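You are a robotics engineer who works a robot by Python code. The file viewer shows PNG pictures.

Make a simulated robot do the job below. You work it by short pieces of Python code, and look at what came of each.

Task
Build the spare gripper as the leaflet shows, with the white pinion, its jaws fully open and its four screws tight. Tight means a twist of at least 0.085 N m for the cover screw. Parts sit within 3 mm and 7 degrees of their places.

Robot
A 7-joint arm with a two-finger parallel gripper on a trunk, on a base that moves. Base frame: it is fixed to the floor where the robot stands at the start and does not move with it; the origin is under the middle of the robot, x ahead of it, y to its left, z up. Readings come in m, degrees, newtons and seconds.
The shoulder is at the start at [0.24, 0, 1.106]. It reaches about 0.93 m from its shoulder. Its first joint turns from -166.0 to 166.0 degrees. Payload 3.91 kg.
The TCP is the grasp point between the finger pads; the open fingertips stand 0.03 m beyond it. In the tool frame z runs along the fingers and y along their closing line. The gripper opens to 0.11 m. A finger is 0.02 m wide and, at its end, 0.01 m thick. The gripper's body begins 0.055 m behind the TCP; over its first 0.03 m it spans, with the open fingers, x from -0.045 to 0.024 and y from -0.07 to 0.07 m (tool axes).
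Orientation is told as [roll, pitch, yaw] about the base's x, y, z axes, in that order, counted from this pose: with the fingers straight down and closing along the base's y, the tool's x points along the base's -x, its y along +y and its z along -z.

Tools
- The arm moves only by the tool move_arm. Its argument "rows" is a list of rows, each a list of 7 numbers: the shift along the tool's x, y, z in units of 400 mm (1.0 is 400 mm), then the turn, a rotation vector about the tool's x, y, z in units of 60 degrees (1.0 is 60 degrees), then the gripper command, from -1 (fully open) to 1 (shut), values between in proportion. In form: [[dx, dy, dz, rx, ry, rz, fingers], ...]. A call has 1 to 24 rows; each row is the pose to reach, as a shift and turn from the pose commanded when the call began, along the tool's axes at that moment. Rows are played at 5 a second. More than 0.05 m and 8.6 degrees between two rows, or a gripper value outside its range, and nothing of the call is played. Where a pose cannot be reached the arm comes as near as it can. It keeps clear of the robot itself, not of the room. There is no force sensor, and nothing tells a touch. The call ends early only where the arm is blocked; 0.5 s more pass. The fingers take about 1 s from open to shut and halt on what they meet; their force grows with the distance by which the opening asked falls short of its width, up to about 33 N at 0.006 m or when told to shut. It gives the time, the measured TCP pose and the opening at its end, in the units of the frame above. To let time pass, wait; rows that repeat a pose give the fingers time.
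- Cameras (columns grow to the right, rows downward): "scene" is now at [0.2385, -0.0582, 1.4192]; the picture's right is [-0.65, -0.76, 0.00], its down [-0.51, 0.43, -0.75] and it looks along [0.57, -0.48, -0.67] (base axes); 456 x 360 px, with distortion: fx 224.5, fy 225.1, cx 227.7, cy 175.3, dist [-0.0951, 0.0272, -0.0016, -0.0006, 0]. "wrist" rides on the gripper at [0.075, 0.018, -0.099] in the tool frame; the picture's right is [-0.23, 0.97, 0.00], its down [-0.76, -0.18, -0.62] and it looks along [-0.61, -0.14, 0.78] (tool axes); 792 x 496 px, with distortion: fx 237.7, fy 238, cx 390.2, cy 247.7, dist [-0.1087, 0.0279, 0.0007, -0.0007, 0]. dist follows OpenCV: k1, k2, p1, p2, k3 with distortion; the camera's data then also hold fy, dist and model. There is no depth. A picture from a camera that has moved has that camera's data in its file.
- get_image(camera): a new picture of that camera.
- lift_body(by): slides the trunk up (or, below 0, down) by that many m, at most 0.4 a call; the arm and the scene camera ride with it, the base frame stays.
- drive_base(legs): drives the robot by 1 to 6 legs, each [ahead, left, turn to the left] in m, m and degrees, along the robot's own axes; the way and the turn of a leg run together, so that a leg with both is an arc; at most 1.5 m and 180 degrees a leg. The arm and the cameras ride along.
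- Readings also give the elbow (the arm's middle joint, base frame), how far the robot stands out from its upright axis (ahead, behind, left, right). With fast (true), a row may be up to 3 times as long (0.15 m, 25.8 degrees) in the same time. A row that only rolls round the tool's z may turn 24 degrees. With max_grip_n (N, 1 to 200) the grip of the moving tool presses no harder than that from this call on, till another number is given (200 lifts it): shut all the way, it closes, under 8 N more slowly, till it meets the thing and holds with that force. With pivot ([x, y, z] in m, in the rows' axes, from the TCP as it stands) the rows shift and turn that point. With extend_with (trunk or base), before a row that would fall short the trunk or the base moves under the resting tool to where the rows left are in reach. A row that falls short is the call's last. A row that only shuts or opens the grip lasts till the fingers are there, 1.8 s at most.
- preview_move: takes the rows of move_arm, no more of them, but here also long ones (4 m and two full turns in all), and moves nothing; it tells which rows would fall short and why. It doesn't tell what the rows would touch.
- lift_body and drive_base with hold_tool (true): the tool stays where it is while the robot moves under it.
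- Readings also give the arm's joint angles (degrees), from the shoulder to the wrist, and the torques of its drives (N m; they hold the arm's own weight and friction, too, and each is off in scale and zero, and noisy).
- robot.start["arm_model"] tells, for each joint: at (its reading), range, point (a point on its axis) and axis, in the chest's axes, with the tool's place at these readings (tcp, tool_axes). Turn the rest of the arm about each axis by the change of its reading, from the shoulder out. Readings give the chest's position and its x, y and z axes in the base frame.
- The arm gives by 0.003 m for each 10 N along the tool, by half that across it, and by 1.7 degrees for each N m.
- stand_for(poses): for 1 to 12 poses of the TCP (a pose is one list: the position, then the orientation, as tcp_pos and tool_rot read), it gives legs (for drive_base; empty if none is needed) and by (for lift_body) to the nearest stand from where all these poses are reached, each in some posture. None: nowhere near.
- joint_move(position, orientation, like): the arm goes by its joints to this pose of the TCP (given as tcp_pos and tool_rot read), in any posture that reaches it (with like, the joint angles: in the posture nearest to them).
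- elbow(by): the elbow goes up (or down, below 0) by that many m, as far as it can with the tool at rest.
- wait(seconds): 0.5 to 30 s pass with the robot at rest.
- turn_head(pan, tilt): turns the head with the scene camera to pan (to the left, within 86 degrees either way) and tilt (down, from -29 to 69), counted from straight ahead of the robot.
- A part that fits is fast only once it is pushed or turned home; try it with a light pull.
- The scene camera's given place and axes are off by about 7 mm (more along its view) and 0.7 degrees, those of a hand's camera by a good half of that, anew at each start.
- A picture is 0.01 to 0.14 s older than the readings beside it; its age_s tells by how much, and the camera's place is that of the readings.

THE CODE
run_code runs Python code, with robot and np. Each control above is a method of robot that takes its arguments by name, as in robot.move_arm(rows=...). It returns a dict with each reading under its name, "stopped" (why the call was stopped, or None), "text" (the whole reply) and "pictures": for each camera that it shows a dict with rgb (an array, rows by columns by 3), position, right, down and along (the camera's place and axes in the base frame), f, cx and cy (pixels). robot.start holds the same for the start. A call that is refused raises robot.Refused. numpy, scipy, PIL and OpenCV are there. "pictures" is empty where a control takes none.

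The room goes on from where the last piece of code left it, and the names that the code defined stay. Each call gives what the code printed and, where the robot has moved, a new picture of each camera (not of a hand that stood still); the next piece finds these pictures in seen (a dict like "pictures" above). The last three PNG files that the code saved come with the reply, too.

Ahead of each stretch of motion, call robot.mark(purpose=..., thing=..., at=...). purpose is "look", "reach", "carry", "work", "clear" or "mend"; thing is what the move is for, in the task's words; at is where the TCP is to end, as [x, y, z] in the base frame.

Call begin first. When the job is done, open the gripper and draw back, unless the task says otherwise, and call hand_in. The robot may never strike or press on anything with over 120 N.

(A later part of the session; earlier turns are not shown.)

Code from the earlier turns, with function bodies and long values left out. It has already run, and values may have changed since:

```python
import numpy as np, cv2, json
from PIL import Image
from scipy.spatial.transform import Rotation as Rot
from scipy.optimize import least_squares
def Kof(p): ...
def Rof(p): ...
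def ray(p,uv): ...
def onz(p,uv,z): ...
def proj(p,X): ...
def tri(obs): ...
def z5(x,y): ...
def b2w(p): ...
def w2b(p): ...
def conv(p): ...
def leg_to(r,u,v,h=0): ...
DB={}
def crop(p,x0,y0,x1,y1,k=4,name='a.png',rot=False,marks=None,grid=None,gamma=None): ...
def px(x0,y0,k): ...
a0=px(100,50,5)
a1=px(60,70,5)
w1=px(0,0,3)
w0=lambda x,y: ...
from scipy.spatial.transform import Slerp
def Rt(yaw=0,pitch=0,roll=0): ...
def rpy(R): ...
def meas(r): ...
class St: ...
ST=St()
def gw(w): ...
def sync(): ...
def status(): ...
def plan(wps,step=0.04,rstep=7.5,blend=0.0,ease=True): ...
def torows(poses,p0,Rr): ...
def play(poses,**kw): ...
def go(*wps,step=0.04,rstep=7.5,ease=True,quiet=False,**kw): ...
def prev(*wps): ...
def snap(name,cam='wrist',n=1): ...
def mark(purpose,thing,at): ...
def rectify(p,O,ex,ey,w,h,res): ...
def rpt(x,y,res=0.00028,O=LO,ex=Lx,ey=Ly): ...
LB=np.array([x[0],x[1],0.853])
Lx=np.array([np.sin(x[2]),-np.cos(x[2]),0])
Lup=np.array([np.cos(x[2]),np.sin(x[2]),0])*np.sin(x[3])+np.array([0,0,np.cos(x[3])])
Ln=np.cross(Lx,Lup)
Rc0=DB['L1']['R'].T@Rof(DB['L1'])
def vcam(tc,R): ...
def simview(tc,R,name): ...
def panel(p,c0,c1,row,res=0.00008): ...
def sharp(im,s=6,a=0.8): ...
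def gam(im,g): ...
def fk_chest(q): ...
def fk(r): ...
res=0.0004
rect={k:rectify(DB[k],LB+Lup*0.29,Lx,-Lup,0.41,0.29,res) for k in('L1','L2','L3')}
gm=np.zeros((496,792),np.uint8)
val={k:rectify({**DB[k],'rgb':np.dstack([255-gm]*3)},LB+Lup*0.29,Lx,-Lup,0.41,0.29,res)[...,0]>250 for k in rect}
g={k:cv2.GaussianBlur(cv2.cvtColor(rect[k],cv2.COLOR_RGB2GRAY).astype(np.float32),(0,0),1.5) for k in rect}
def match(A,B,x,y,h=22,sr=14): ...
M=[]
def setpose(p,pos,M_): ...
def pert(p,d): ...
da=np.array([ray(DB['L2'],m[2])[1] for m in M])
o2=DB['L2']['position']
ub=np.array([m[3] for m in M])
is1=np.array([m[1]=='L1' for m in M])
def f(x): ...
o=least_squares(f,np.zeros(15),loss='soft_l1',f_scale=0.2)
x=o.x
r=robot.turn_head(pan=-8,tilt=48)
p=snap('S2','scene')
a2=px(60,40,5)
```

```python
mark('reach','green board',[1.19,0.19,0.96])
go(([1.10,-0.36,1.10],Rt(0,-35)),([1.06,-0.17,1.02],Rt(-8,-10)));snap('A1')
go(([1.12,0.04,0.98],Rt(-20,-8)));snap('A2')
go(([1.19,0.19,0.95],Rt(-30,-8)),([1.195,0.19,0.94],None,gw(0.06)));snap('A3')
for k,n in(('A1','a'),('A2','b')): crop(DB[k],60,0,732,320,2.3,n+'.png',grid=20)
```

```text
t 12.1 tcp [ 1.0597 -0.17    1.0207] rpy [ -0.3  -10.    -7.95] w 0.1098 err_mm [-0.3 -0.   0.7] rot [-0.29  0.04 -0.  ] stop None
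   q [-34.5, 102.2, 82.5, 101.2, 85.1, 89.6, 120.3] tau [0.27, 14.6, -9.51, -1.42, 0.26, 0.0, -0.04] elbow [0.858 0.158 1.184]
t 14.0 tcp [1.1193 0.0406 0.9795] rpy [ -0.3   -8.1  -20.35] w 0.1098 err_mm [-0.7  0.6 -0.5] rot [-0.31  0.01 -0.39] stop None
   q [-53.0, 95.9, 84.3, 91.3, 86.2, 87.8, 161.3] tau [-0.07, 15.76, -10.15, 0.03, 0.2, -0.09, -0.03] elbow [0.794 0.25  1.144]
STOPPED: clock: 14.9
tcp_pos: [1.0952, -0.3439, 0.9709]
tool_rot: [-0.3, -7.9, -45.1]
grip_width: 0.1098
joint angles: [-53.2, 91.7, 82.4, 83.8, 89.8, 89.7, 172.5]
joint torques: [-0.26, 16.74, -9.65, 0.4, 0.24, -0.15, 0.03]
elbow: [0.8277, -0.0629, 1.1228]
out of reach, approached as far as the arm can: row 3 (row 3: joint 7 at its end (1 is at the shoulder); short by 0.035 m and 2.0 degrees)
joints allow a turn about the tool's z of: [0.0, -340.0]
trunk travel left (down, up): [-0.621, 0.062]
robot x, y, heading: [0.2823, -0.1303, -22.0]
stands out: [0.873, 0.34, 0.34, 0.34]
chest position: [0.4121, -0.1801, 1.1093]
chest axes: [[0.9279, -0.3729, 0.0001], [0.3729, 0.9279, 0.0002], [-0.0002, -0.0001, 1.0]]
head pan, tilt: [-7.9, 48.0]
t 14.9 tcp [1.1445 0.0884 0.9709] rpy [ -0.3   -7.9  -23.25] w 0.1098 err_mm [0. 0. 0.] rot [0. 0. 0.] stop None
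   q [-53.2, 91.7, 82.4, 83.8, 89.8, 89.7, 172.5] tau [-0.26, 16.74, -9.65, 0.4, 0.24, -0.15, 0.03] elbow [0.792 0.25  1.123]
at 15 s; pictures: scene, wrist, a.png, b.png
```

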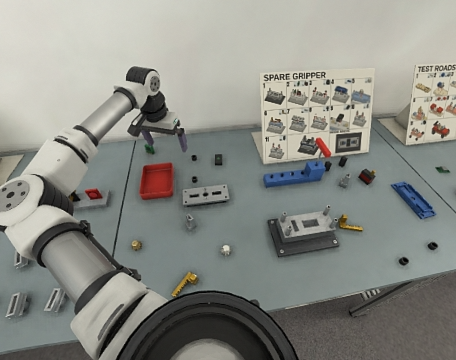

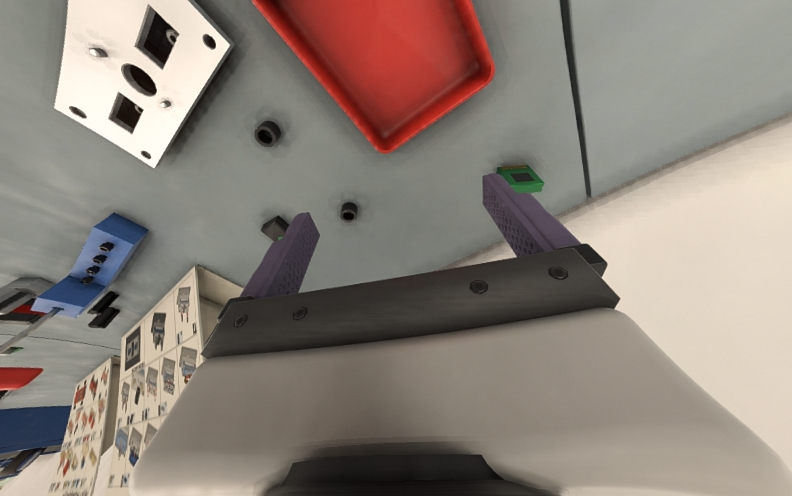

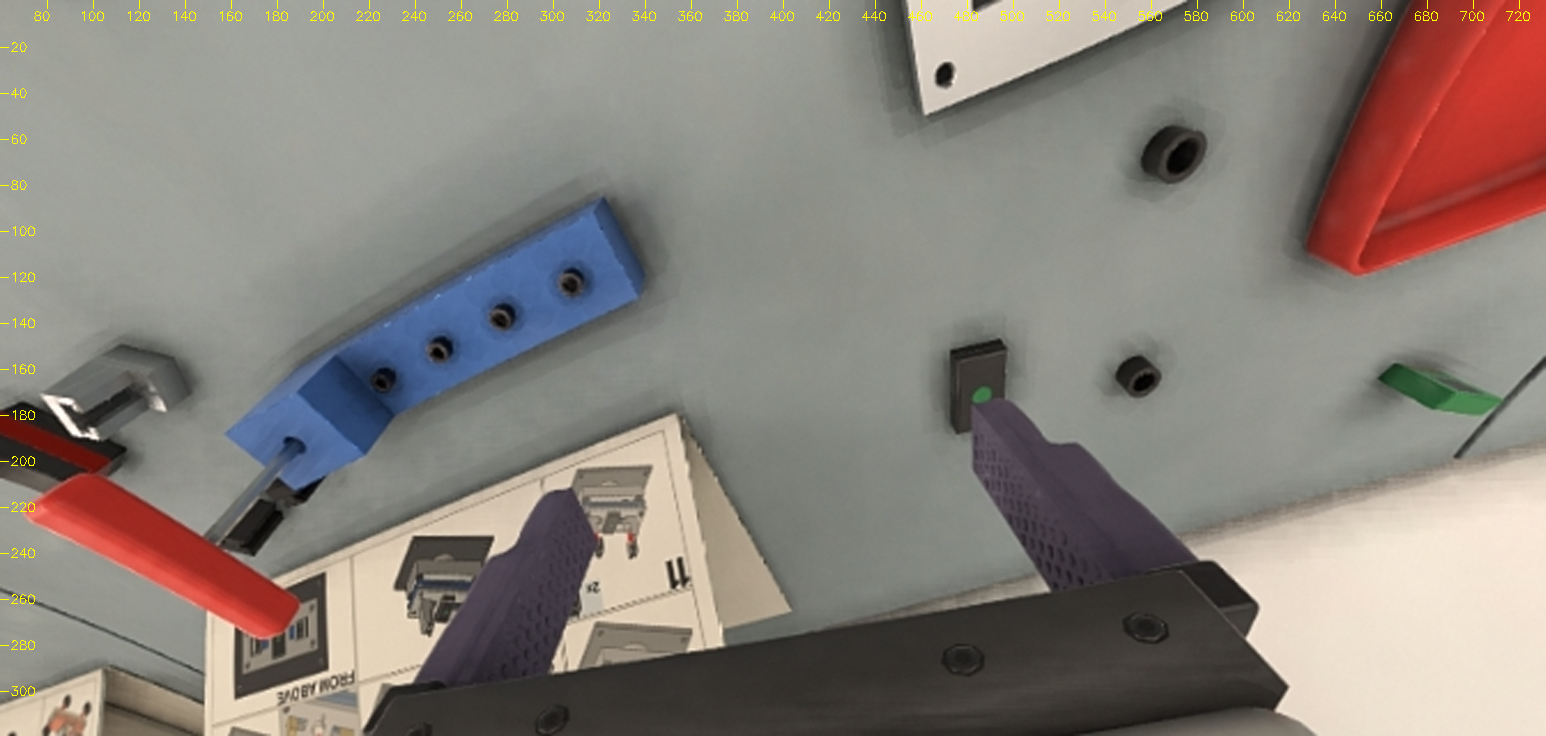

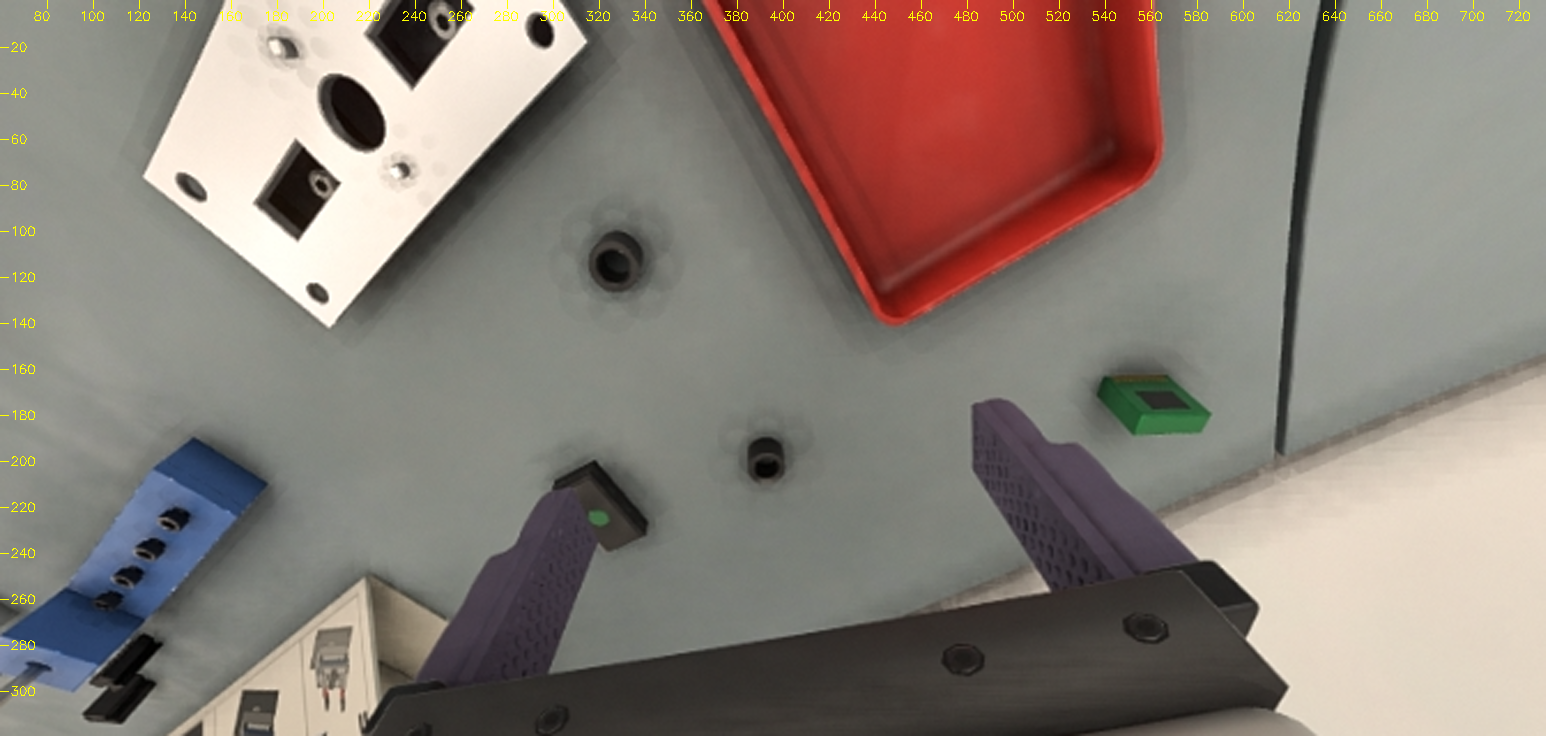

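```python
p=DB['A3']
tip=[[sx*0.01,sy*0.0549,z] for sx in(-1,1) for sy in(-1,1) for z in(0.03,0.0,-0.03)]
CAM=np.array([0.0755,0.0157,-0.0998])
vc=vcam(np.zeros(3),np.eye(3))
m=proj(vc,tip)
a=crop(DB['L3'],225,190,345,310,7,None,marks=m,grid=10,gamma=0.6);b=crop(DB['A1'],465,155,585,275,7,None,marks=m,grid=10,gamma=0.6)
Image.fromarray(np.hstack([a,b])).save('a.png')
a=crop(DB['A2'],530,150,630,210,12,None,grid=10,gamma=0.7);b=crop(DB['A3'],490,150,590,210,12,None,grid=10,gamma=0.7)
Image.fromarray(np.vstack([a,b])).save('b.png')
snap('S3','scene');crop(DB['S3'],110,55,210,165,10,'c.png',grid=10)
```

```text
at 15 s; pictures: a.png, b.png, c.png
```

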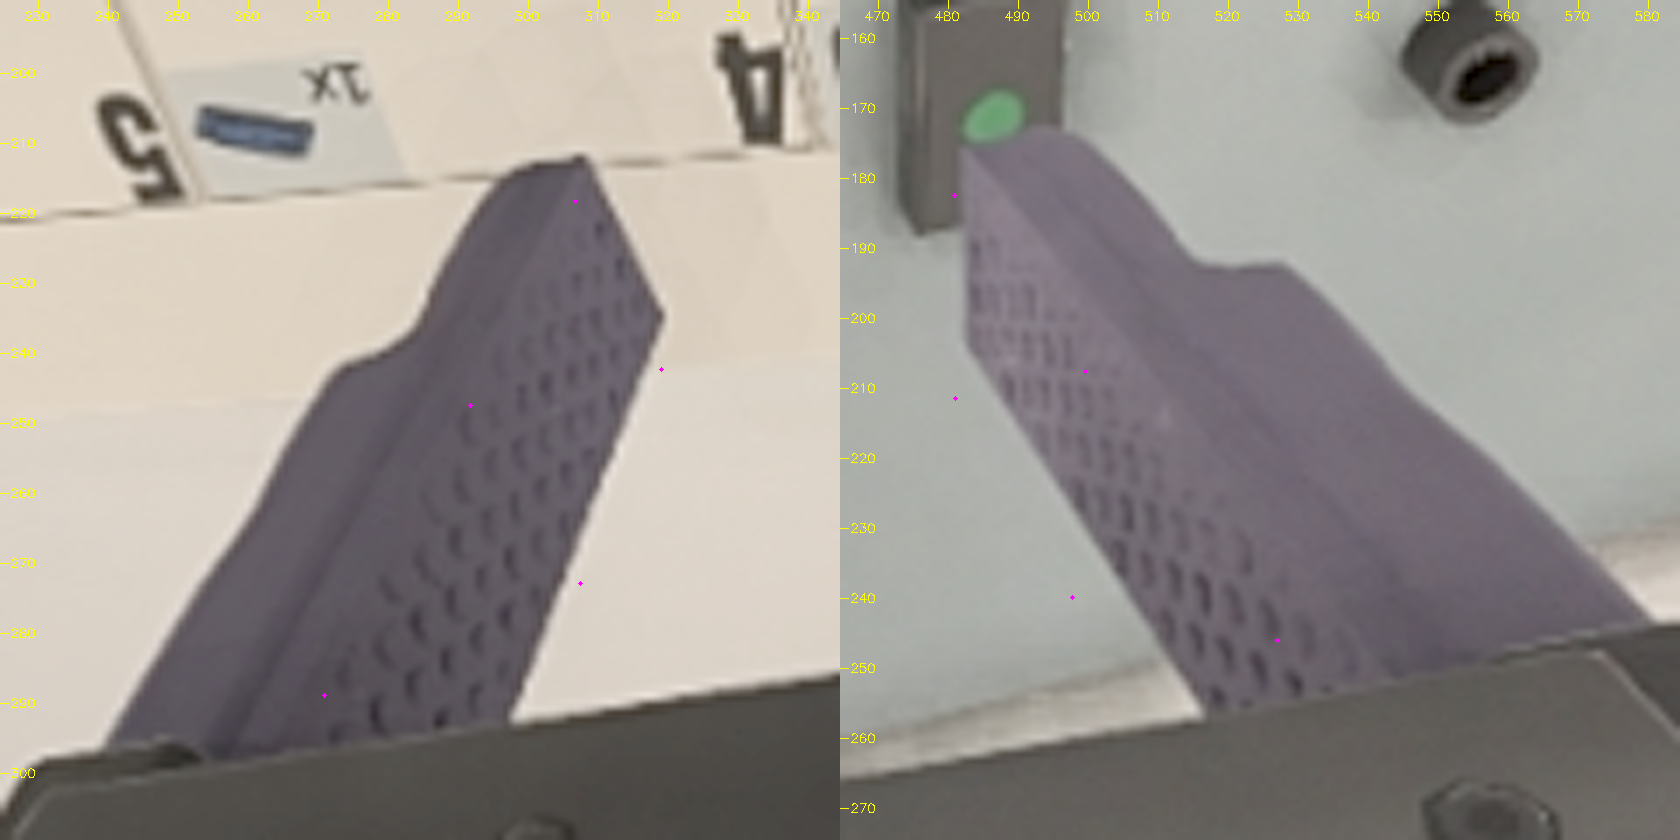

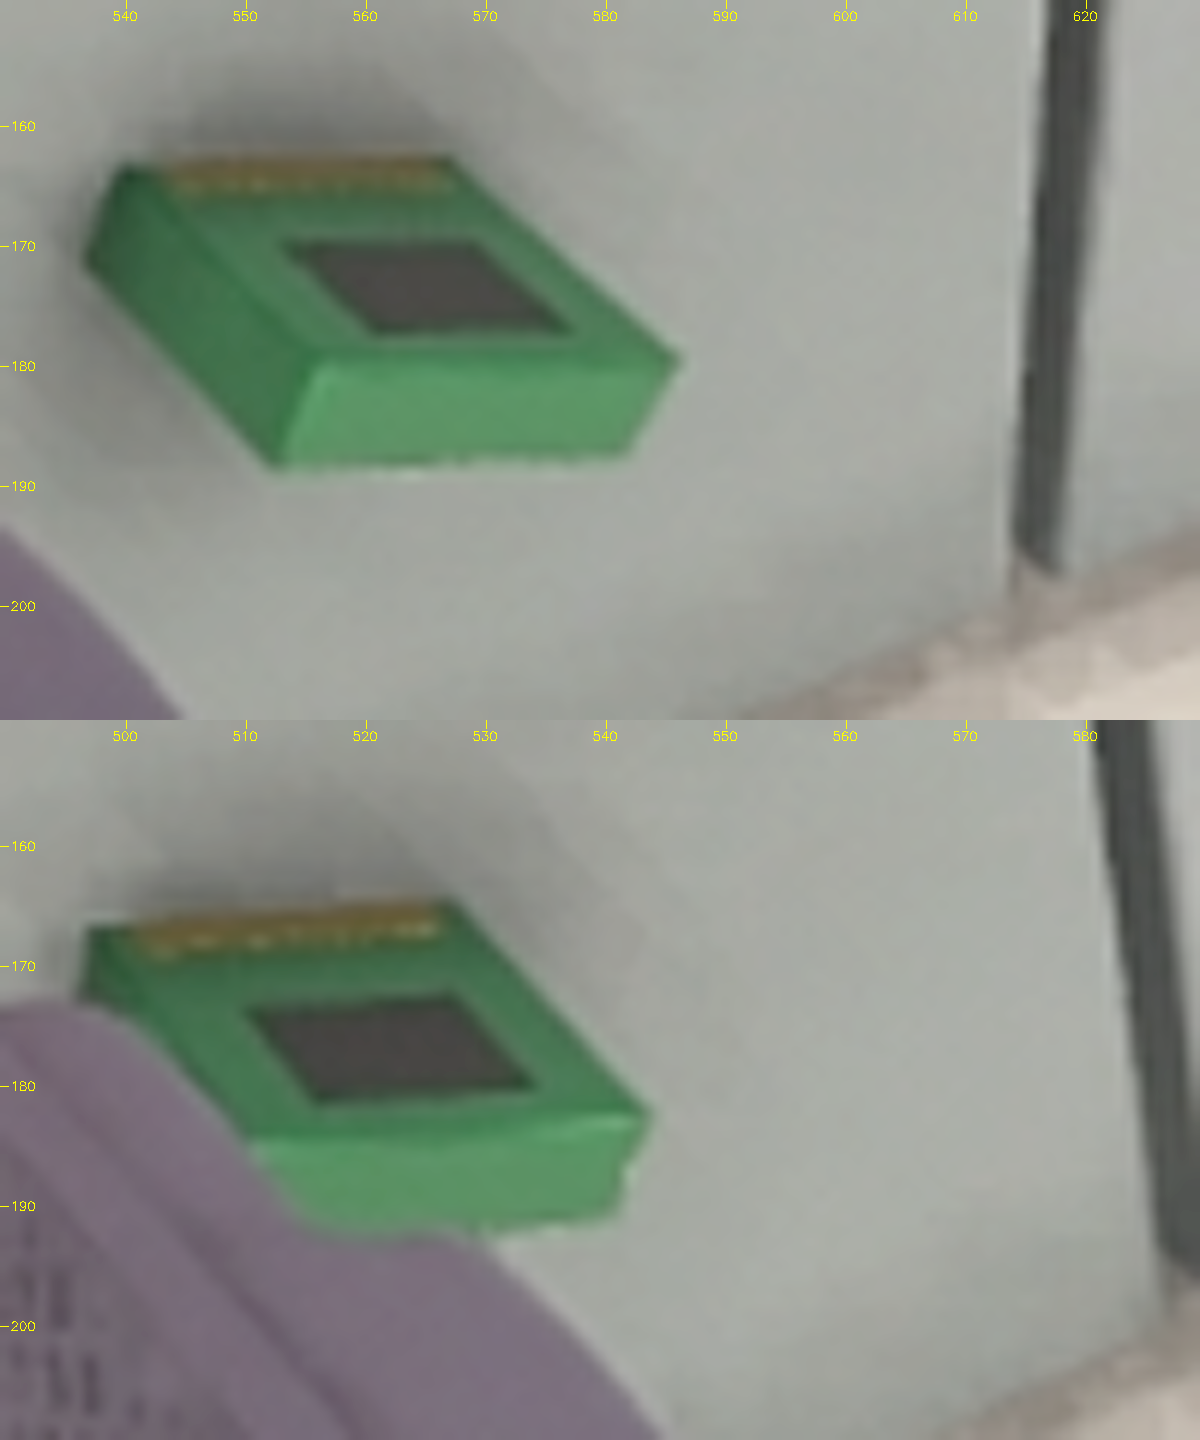

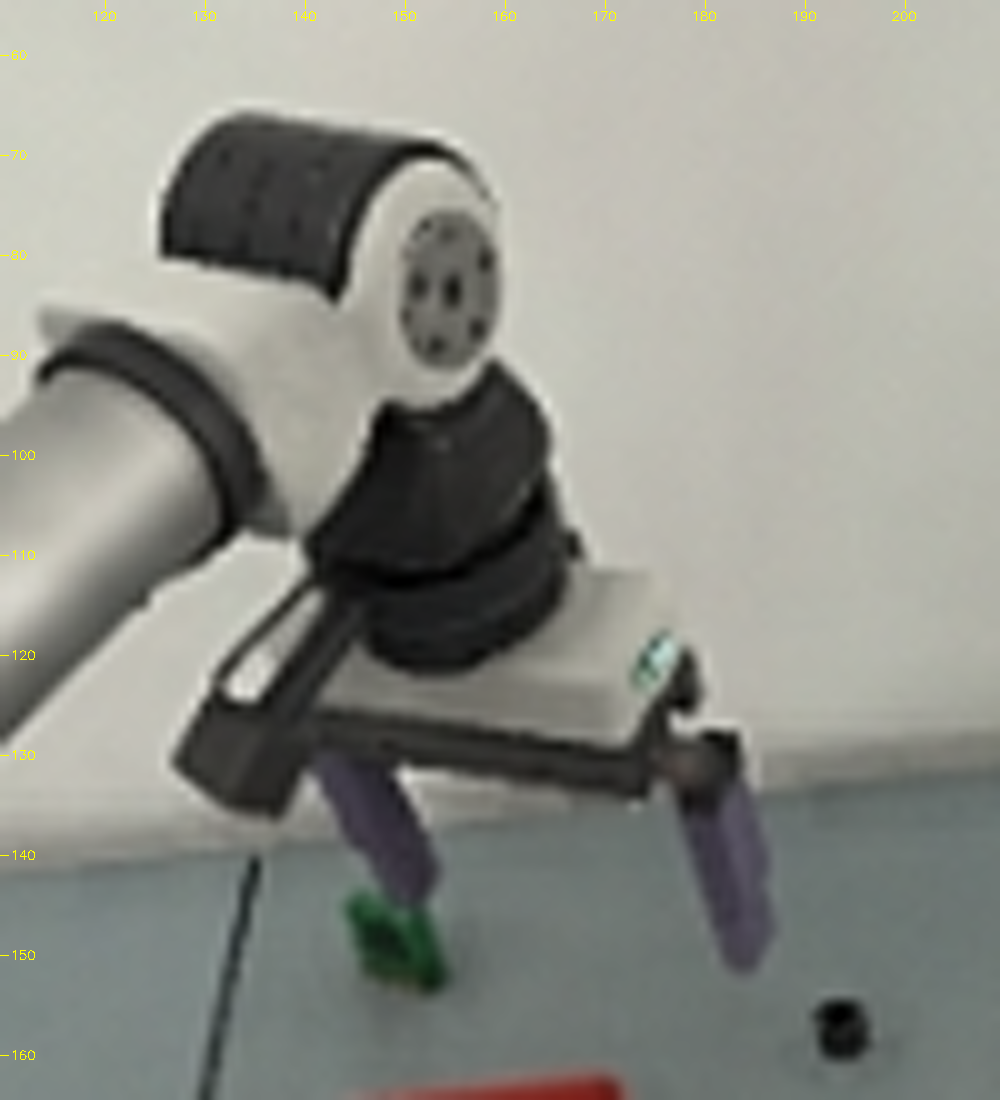

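```python
from scipy.ndimage import map_coordinates
def pj(p,X):
    Xc=(np.atleast_2d(X)-p['position'])@np.array([p['right'],p['down'],p['along']]).T
    x=Xc[:,0]/Xc[:,2];y=Xc[:,1]/Xc[:,2];r2=x*x+y*y;k1,k2,p1,p2,_=p['dist'];d=1+k1*r2+k2*r2*r2
    return np.c_[(x*d+2*p1*x*y+p2*(r2+2*x*x))*p['f']+p['cx'],(y*d+p1*(r2+2*y*y)+2*p2*x*y)*p['fy']+p['cy']]
def seg(a,b,n=8,m=0.12):
    a=np.array(a,float);b=np.array(b,float);t=np.linspace(m,1-m,n)[:,None]
    return np.c_[a+(b-a)*t,np.tile((b-a)/np.linalg.norm(b-a),(n,1))]
def circ(c,r,n=16,a0=0,a1=360):
    a=np.radians(np.linspace(a0,a1,n,endpoint=(a1-a0)<360))
    return np.c_[np.array(c)+r*np.c_[np.cos(a),np.sin(a),0*a],-np.sin(a),np.cos(a),0*a]
def xf(E,pos,R): return np.c_[E[:,:3]@R.T+pos,E[:,3:6]@R.T]
def Rz(a): return Rot.from_euler('z',a,degrees=True).as_matrix()
def findedges(p,E,sr,minG=6,mask=None):
    uv=pj(p,E[:,:3]);t=pj(p,E[:,:3]+E[:,3:6]*1e-4)-uv;t/=np.linalg.norm(t,axis=1)[:,None];n=np.c_[-t[:,1],t[:,0]]
    ss=np.arange(-sr-1,sr+1.01,0.25)
    if 'fl' not in p: p['fl']=[cv2.GaussianBlur(p['rgb'][...,c].astype(np.float32),(0,0),0.5) for c in range(3)]
    prof=0
    for o in(-0.8,0,0.8):
        Q=uv[:,None]+n[:,None]*ss[None,:,None]+t[:,None]*o
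        prof=prof+np.stack([cv2.remap(c,Q[...,0].astype(np.float32),Q[...,1].astype(np.float32),cv2.INTER_CUBIC) for c in p['fl']],-1)/3
    G=np.linalg.norm(prof[:,4:]-prof[:,:-4],axis=-1)/np.sqrt(3);sg=ss[2:-2]
    d=np.zeros(len(E));w=np.zeros(len(E));Hh,Ww=p['rgb'].shape[:2]
    for i,gg in enumerate(G):
        if not(3<uv[i,0]<Ww-4 and 3<uv[i,1]<Hh-4): continue
        if mask is not None and mask[int(uv[i,1]),int(uv[i,0])]: continue
        k=[j for j in range(1,len(gg)-1) if gg[j]>=gg[j-1] and gg[j]>gg[j+1] and gg[j]>minG and abs(sg[j])<=sr]
        if not k: continue
        j=max(k,key=lambda j:np.sqrt(gg[j])*np.exp(-0.5*(sg[j]/(0.8*sr))**2))
        d[i]=sg[j]+0.25*0.5*(gg[j-1]-gg[j+1])/(gg[j-1]-2*gg[j]+gg[j+1]);w[i]=min(1,gg[j]/(3*minG))
    return uv+n*d[:,None],n,w
def efit(fn,x0,sig,srs=(4,2.5,1.5,1.2),minG=5,verbose=True,extra=None,spx=0.3):
    """fn(x)-> list of (camera,E[,mask]); sig: prior sigmas (0=fixed)"""
    x0=np.array(x0,float);sig=np.array(sig,float);fr=sig>0;x=x0.copy()
    def full(z): y=x0.copy();y[fr]=x0[fr]+z*sig[fr];return y
    z=np.zeros(fr.sum())
    for sr in srs:
        obs=[findedges(it[0],it[1],sr,minG,it[2] if len(it)>2 else None) for it in fn(x)]
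        def f(z):
            y=full(z);r=np.concatenate([((pj(it[0],it[1][:,:3])-o[0])*o[1]).sum(1)*o[2] for it,o in zip(fn(y),obs)])/spx
            c=max(1,sr/1.5);r=np.sign(r)*c*np.sqrt(np.log1p((r/c)**2))
            return np.concatenate([r,z]+([extra(y)] if extra else []))
        o=least_squares(f,z,x_scale='jac');z=o.x;x=full(z)
    r=np.concatenate([((pj(it[0],it[1][:,:3])-ob[0])*ob[1]).sum(1)[ob[2]>0] for it,ob in zip(fn(x),obs)])
    sd=np.zeros(len(x));sd[fr]=np.sqrt(np.diag(np.linalg.inv(o.jac.T@o.jac)))*sig[fr]
    if verbose: print('n',len(r),'/',sum(len(ob[2]) for ob in obs),'med|r|',np.median(np.abs(r)).round(2),'rms',r.std().round(2))
    return x,sd
def show(p,E,k=None,pad=14,name='a.png',gamma=0.75,size=900,grid=10):
    uv=pj(p,E[:,:3]);Hh,Ww=p['rgb'].shape[:2];ok=(uv[:,0]>0)&(uv[:,0]<Ww)&(uv[:,1]>0)&(uv[:,1]<Hh);uv=uv[ok]
    x0,y0=np.maximum(uv.min(0)-pad,0).astype(int);x1,y1=(uv.max(0)+pad).astype(int)
    if k is None: k=max(2,int(size/max(x1-x0,y1-y0)))
    return crop(p,x0,y0,x1,y1,k,name,marks=uv,gamma=gamma,grid=grid)
def side(*ims,name='a.png'):
    h=max(i.shape[0] for i in ims);Image.fromarray(np.hstack([np.pad(i,((0,h-i.shape[0]),(0,4),(0,0))) for i in ims])).save(name)
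CAM0=CAM.copy()
Rc0=Rot.from_matrix([DB[k]['R'].T@Rof(DB[k]) for k in('L1','L2','L3','A1','A2','A3')]).mean().as_matrix()
CAM0=np.mean([DB[k]['R'].T@(DB[k]['position']-DB[k]['tcp']) for k in('L1','L2','L3','A1','A2','A3')],0);print(CAM0)
def toolcam(p,c): return setpose(p,CAM0+c[:3],Rot.from_rotvec(c[3:6]).as_matrix()@Rc0)
def padE(w,hw=0.01,zt=0.03,sy=(-1,1),far=True):
    return np.vstack([np.vstack([seg([-hw,s_*w/2,zt],[hw,s_*w/2,zt],10)]+([seg([-hw,s_*w/2,zt],[-hw,s_*w/2,-0.012],16,0.05)] if far else [])+[seg([hw,s_*w/2,zt],[hw,s_*w/2,-0.025],12,0.05)]) for s_ in sy])
obs=np.array([(307.9,211.7),(319.4,234.8),(482.3,175.3),(482.8,203.8)])
Xp=np.array([[0.01,-0.055,0.03],[-0.01,-0.055,0.03],[0.01,0.055,0.03],[-0.01,0.055,0.03]])
o=least_squares(lambda c:np.r_[((pj(toolcam(p,c),Xp)-obs)/0.3).ravel(),c[:3]/0.004,c[3:]/0.007],np.zeros(6));print(o.x[:3]*1e3,np.degrees(o.x[3:]),o.fun*0.3)
for k in('L3','A3','W0','W1'): findedges(DB[k],seg([1,0,0],[1,1,0]),1)
fn=lambda c:[(toolcam(DB[k],c),padE(0.11,c[6])) for k in('L3','A3','W0','W1')]
cc,sd=efit(fn,np.r_[o.x,0.01],[0.004]*3+[0.007]*3+[0.0005],srs=(2,1.5,1.2),minG=3);print(cc[:3]*1e3,np.degrees(cc[3:6]),cc[6],sd)
show(toolcam(DB['W1'],cc),padE(0.11,cc[6]),size=1700)
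```

```text
[ 0.0759  0.0161 -0.0994]
[-2.9239 -1.7329 -2.4736] [ 0.1878 -0.4967 -0.1568] [-0.2469 -0.608   0.4893  0.6887  0.1478 -0.5016 -0.3723  0.5165 -0.2193 -0.13   -0.1855  0.1405 -0.3716 -0.1173]
n 285 / 304 med|r| 0.1 rms 0.22
[-4.2092 -4.101  -4.0134] [-0.5204  0.1022 -0.5471] 0.00966885939745074 [0.0002 0.0003 0.0001 0.0012 0.0017 0.0014 0.    ]
at 15 s; pictures: a.png
```

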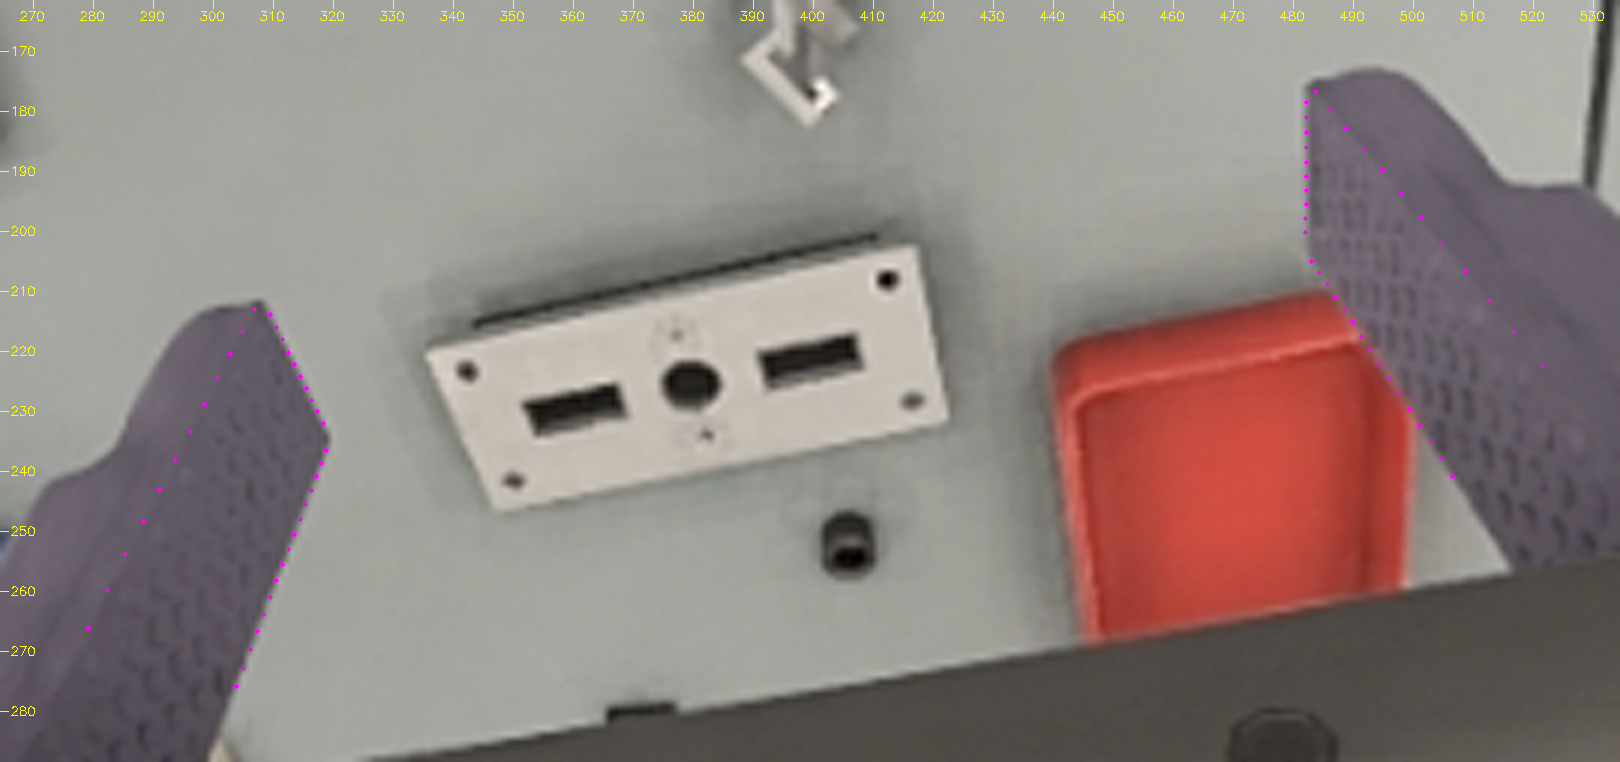

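```python
CAL=np.r_[-0.0035,-0.003,-0.0033,np.radians([-0.15,-0.2,-0.35])]
def hand(p):
    Rp=Rof(p)@Rc0.T;tp=p['position']-Rp@CAM0
    if 'tcp' not in p: return tp,Rp
    return (tp+p['tcp'])/2,Rot.from_matrix([Rp,p['R']]).mean().as_matrix()
def camat(p,t,R,c=None):
    c=CAL if c is None else c
    return setpose(p,t+R@(CAM0+c[:3]),R@Rot.from_rotvec(c[3:6]).as_matrix()@Rc0)
def C(k,c=None): 
    p=DB[k]
    if 'fl' not in p: findedges(p,seg([1,0,0],[1,1,0]),1)
    return camat(p,*hand(p),c)
b2=px(530,150,12);b3=lambda x,y:px(490,150,12)(x,y-720);pa1=px(60,0,2.3)
for n,o in dict(topR=[('A2',b2(683,360)),('A3',b3(655,1110)),('A1',pa1(1503,403))],botR=[('A2',b2(452,156)),('A3',b3(452,898))],botL=[('A2',b2(123,164)),('A3',b3(90,926)),('A1',pa1(1393,363))],topRb=[('A2',b2(628,456)),('A3',b3(615,1217))],seam=[('A2',b2(1040,568)),('A1',pa1(1458,456))],
   sp2=[('A1',pa1(1182,157)),('A2',pa1(614,267)),('W1',(405.7,254.2))],sp1=[('A1',pa1(1144,381)),('A2',pa1(766,467))],covBR=[('A1',pa1(924,116)),('A2',pa1(330,328)),('W1',(347.2,246.6))],leafBL=[('A1',pa1(678,414)),('A2',pa1(367,575))]).items():
    print(n,tri([(C(k),uv) for k,uv in o]))
```

```text
topR (array([1.2437, 0.1891, 0.8817]), [array([0.8, 0.7]), array([-0.2,  0.5]), array([-0.2, -1. ])])
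botR (array([1.2448, 0.1893, 0.8452]), [array([0. , 0.3]), array([-0. , -0.3])])
botL (array([1.2278, 0.1614, 0.8468]), [array([0.3, 0.3]), array([-0.2, -0.2]), array([-0.1, -0.1])])
topRb (array([1.2542, 0.1855, 0.8786]), [array([0.1, 0.4]), array([-0.1, -0.4])])
seam (array([1.3285, 0.2421, 0.8479]), [array([0.1, 0.1]), array([-0. , -0.1])])
sp2 (array([1.0709, 0.0102, 0.8599]), [array([-0.5, -0.6]), array([-0.1,  0.2]), array([0.3, 0.2])])
sp1 (array([1.1764, 0.008 , 0.861 ]), [array([-0. , -0.3]), array([0.1, 0.3])])
covBR (array([ 1.0223, -0.0897,  0.8678]), [array([ 0. , -0.9]), array([0.6, 0.3]), array([-0.1,  0.2])])
leafBL (array([ 1.1108, -0.233 ,  0.8534]), [array([-0.2, -0.9]), array([0.4, 0.8])])
at 15 s; pictures: none, as the robot has not moved
```

```python
tcm=toolcam(DB['W1'],CAL)
for uv in [(202,355),(620,300),(130,485),(792,470),(215,322),(607,262)]:
    o_,d_=ray(tcm,uv);print(uv,o_+d_*(0.024-o_[0])/d_[0])
def prev(*wps,verbose=True):
    poses=plan(wps,0.04,7.5,ease=False)
    if len(poses)>24: poses=[poses[i] for i in np.linspace(0,len(poses)-1,24).round().astype(int)]
    rows=torows(poses,ST.p,ST.R)
    # keep rotation vectors continuous beyond 180 degrees
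    last=np.zeros(3)
    for r_ in rows:
        v=np.array(r_[3:6]);n=np.linalg.norm(v)
        if n>1e-6:
            alt=v*(n-6)/n
            if np.linalg.norm(alt-last)<np.linalg.norm(v-last): v=alt
        r_[3:6]=list(map(float,v));last=v
    t=robot.preview_move(rows=rows)['text']
    ok='every row is in reach' in t
    if verbose or not ok: print('PREVIEW',t)
    return ok
def go(*wps,step=0.04,rstep=7.5,ease=True,quiet=False,check=True,**kw):
    if check and not prev(*wps,verbose=False): raise RuntimeError('out of reach')
    ok=play(plan(wps,step,rstep,ease=ease),**kw)
    if not quiet: status()
    if not ok: raise RuntimeError('stopped')
    return ok
def tipto(P,R): return np.array(P,float)-R[:,2]*0.03
Rg=Rt(59,-10)
t=tipto([1.232,0.166,0.915],Rg)
mark('reach','green board',t)
go((t,Rg,gw(0.04)));p=snap('A4')
crop(p,300,120,500,260,7,'a.png',grid=10,gamma=0.8)
```

```text
(202, 355) [ 0.024  -0.0515 -0.0736]
(620, 300) [ 0.024   0.0535 -0.0733]
(130, 485) [ 0.024  -0.0484 -0.0987]
(792, 470) [ 0.024   0.0519 -0.0974]
(215, 322) [ 0.024  -0.0542 -0.0625]
(607, 262) [ 0.024   0.0583 -0.0622]
t 17.7 tcp [1.2273 0.1624 0.9444] rpy [ -0.2  -10.2   59.15] w 0.0405 err_mm [-2.   0.8 -0.1] rot [ 0.07 -0.27  0.11] stop None
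   q [-38.9, 94.0, 89.1, 52.6, 97.0, 89.9, 107.2] tau [0.07, 19.28, -7.76, 0.2, 0.24, -0.01, 0.12] elbow [0.852 0.181 1.125]
at 18 s; pictures: scene, wrist, a.png
```

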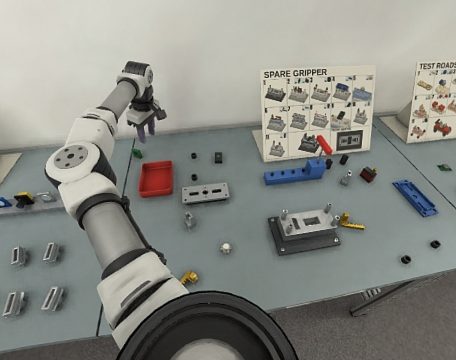

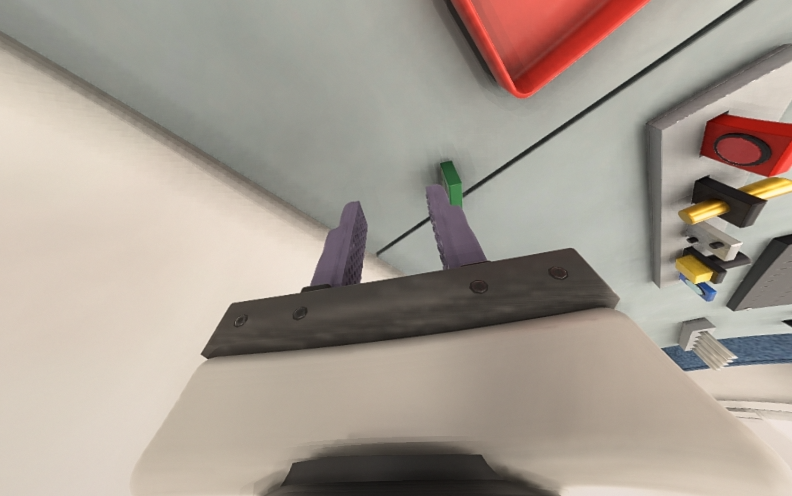

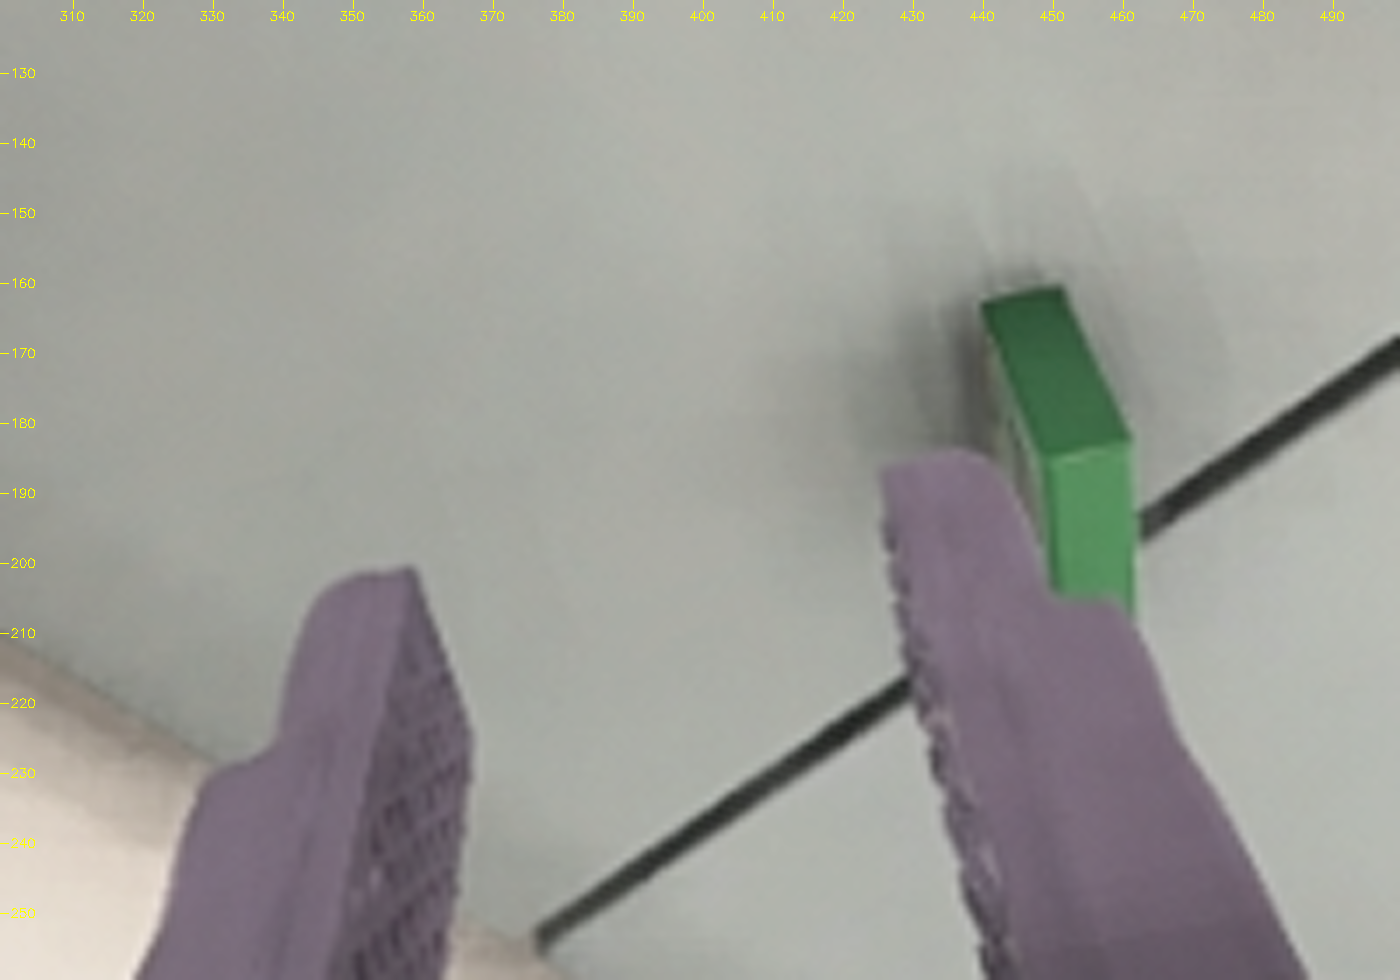

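```python
print(ST.r['text'])
snap('S4','scene')
side(crop(DB['S2'],100,100,220,210,5,None,grid=10),crop(DB['S3'],100,100,220,210,5,None,grid=10),crop(DB['S4'],100,100,220,210,5,None,grid=10),name='a.png')
print(DB['S3']['position'],DB['S4']['position'],DB['S3']['along'],DB['S4']['along'])
b4=px(300,120,7)
for n,uv,z in(('botA',b4(982,302),0.848),('botB',b4(1062,287),0.848),('topA',b4(1043,458),0.88),('topB',b4(1131,438),0.88),('seam',b4(538,943),0.848)): print(n,onz(C('A4'),uv,z))
print(pj(C('A4'),[[1.2278,0.1614,0.8468],[1.3285,0.2421,0.8479]]))
```

```text
clock: 17.7
tcp_pos: [1.1996, -0.3061, 0.9444]
tool_rot: [-0.2, -10.2, 37.3]
grip_width: 0.0405
joint angles: [-38.9, 94.0, 89.1, 52.6, 97.0, 89.9, 107.2]
joint torques: [0.07, 19.28, -7.76, 0.2, 0.24, -0.01, 0.12]
elbow: [0.8578, -0.1493, 1.1247]
joints allow a turn about the tool's z of: [60.0, -280.0]
trunk travel left (down, up): [-0.621, 0.062]
robot x, y, heading: [0.2823, -0.1303, -22.0]
stands out: [0.973, 0.34, 0.34, 0.34]
chest position: [0.411, -0.1806, 1.0991]
chest axes: [[0.9279, -0.3728, 0.0], [0.3728, 0.9279, 0.0], [0.0, 0.0, 1.0]]
head pan, tilt: [-7.9, 48.0]
[ 0.5625 -0.0267  1.4126] [ 0.5626 -0.0264  1.4025] [ 0.6624 -0.0928 -0.7434] [ 0.6623 -0.093  -0.7434]
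botA [1.2035 0.2007 0.848 ]
botB [1.1951 0.2058 0.848 ]
topA [1.2035 0.2021 0.88  ]
topB [1.195  0.2067 0.88  ]
seam [1.3286 0.2468 0.848 ]
[[387.4616 149.4478]
 [373.6673 252.465 ]]
at 18 s; pictures: a.png
```

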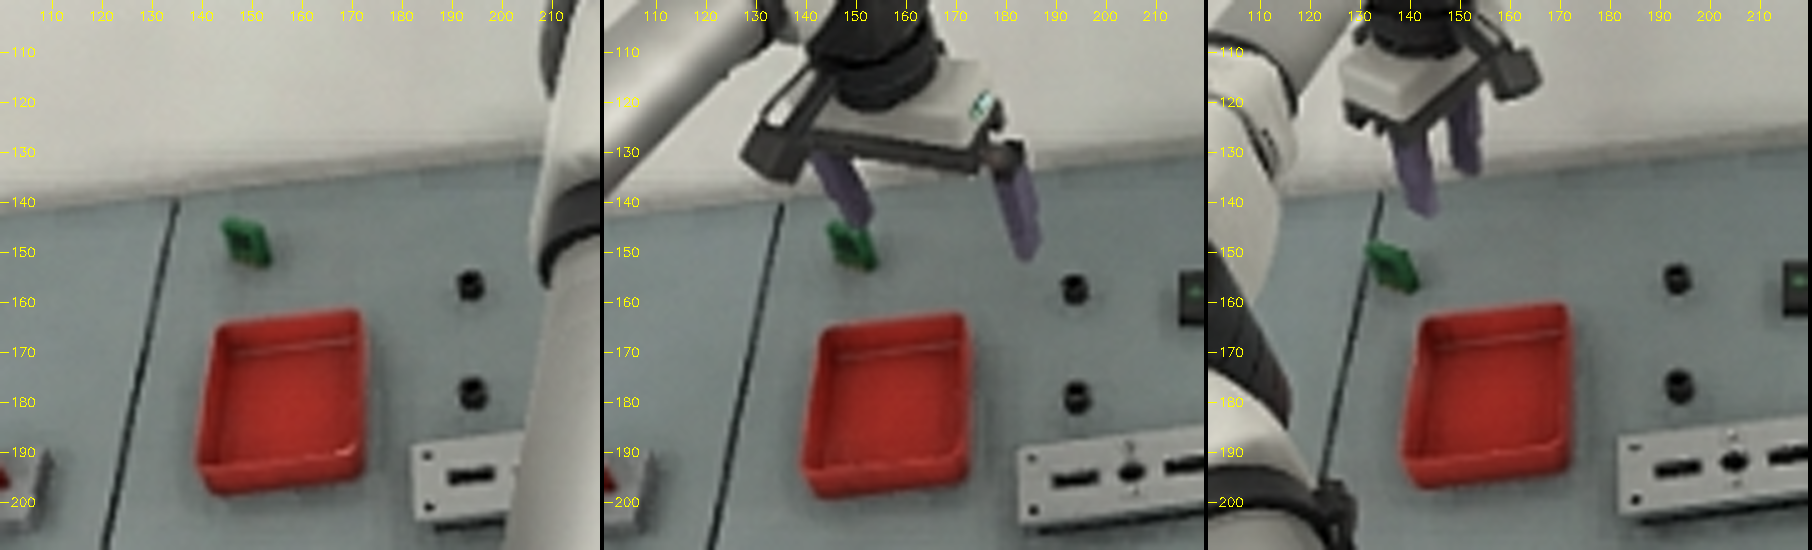

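```python
def boxE(lx,ly,z0,z1,campos=None,n=6,cx=0,cy=0,bottom=True):
    """visible edges of a box (local frame); campos in the local frame"""
    E=[];hx,hy=lx/2,ly/2
    c=np.array(campos)-[cx,cy,0]
    vis={('x',1):c[0]>hx+0.002,('x',-1):c[0]<-hx-0.002,('y',1):c[1]>hy+0.002,('y',-1):c[1]<-hy-0.002}
    for s_ in(1,-1):
        E.append(seg([s_*hx,-hy,z1],[s_*hx,hy,z1],n));E.append(seg([-hx,s_*hy,z1],[hx,s_*hy,z1],n))
        if bottom and vis['x',s_]: E.append(seg([s_*hx,-hy,z0],[s_*hx,hy,z0],n))
        if bottom and vis['y',s_]: E.append(seg([-hx,s_*hy,z0],[hx,s_*hy,z0],n))
        for t_ in(1,-1):
            if vis['x',s_] or vis['y',t_]: E.append(seg([s_*hx,t_*hy,z0],[s_*hx,t_*hy,z1],n))
    E=np.vstack(E);E[:,0]+=cx;E[:,1]+=cy;return E
def gmask(p,dil=2):
    """fingers (purple) and gripper body"""
    im=p['rgb'].astype(float);r_,g_,b_=im[...,0],im[...,1],im[...,2]
    m=((b_-g_>0.06*g_+1)&(r_-g_>0.04*g_+1)&(r_<1.35*b_)).astype(np.uint8)
    m=cv2.morphologyEx(m,cv2.MORPH_OPEN,np.ones((3,3),np.uint8));m=cv2.morphologyEx(m,cv2.MORPH_CLOSE,np.ones((5,5),np.uint8))
    m[:160]=0;m[:,:200]=0;m[:,620:]=0
    cv2.fillPoly(m,[np.array([(120,496),(198,352),(230,301),(400,277),(573,246),(622,300),(792,460),(792,496)])],1)
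    return cv2.dilate(m,np.ones((2*dil+1,2*dil+1),np.uint8))
ZT=0.848
def boardfn(keys,x0):
    cams=[C(k) for k in keys];ms=[gmask(DB[k]) for k in keys]
    loc=[Rz(-x0[3])@(c['position']-x0[:3]) for c in cams]
    return lambda x:[(c,xf(boxE(x[4],x[5],0,x[6],l),x[:3],Rz(x[3])),m) for c,l,m in zip(cams,loc,ms)]
x0=np.array([1.239,0.1715,ZT,59,0.032,0.0095,0.032]);fn=boardfn(['A2'],x0)
xb,sd=efit(fn,x0,[.004,.004,0,3,.002,.002,.002]);print(xb,sd);a=show(*fn(xb)[0][:2],name=None,size=700)
x0=np.r_[1.2075,0.217,ZT,59,xb[4:]];fn=boardfn(['A4'],x0)
xb2,sd=efit(fn,x0,[.004,.004,0,3,.0005,.001,.001]);print(xb2,sd);b=show(*fn(xb2)[0][:2],name=None,size=700);side(a,b)
```

```text
n 53 / 54 med|r| 0.1 rms 0.31
[ 1.2378  0.1717  0.848  59.3689  0.0318  0.0097  0.0343] [0.0002 0.0001 0.     0.5145 0.0002 0.0002 0.0002]
n 33 / 54 med|r| 0.09 rms 0.2
[ 1.2071  0.2167  0.848  60.4083  0.0318  0.0099  0.0341] [0.0002 0.0003 0.     0.6659 0.0005 0.0001 0.0002]
at 18 s; pictures: a.png
```

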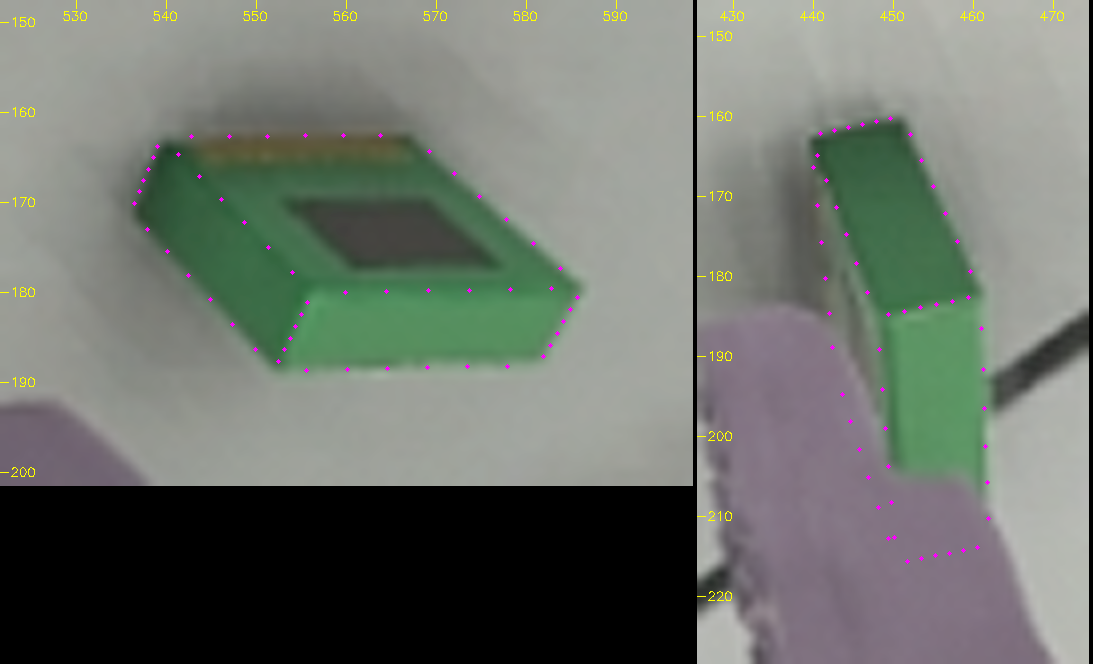

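```python
def resync(t,R,a=0.5):
    ST.p=np.array(t,float);ST.R=Slerp([0,1],Rot.from_matrix([ST.R,R]))(a).as_matrix()
resync(*hand(DB['A4']))
Rg=Rt(60)
t=tipto([1.2071,0.2167,0.893],Rg)
mark('reach','green board',t-[0,0,0.019])
go((t+[0,0,0.012],Rg),(t,),step=0.03);p=snap('A5')
x0=xb2.copy();fn=boardfn(['A5'],x0)
xb3,sd=efit(fn,x0,[.004,.004,.003,3,.0002,.0002,.0002],srs=(6,3,1.5,1.2));print(xb3,sd,hand(p)[0]);show(*fn(xb3)[0][:2],pad=50)
```

```text
t 18.9 tcp [1.2079 0.2171 0.922 ] rpy [-0.1  -0.3  59.95] w 0.0405 err_mm [ 0.8  0.4 -1. ] rot [ 0.21 -0.24 -0.05] stop None
   q [-40.1, 91.3, 86.9, 41.5, 91.5, 92.8, 118.8] tau [-0.54, 20.62, -6.14, 0.89, 0.24, -0.01, -0.02] elbow [0.849 0.191 1.11 ]
n 51 / 54 med|r| 0.19 rms 0.38
[ 1.2063  0.2158  0.8469 59.8874  0.0318  0.0098  0.0341] [0.0003 0.0003 0.0009 0.272  0.0002 0.0001 0.0002] [1.207  0.2173 0.9219]
at 19 s; pictures: scene, wrist, a.png
```

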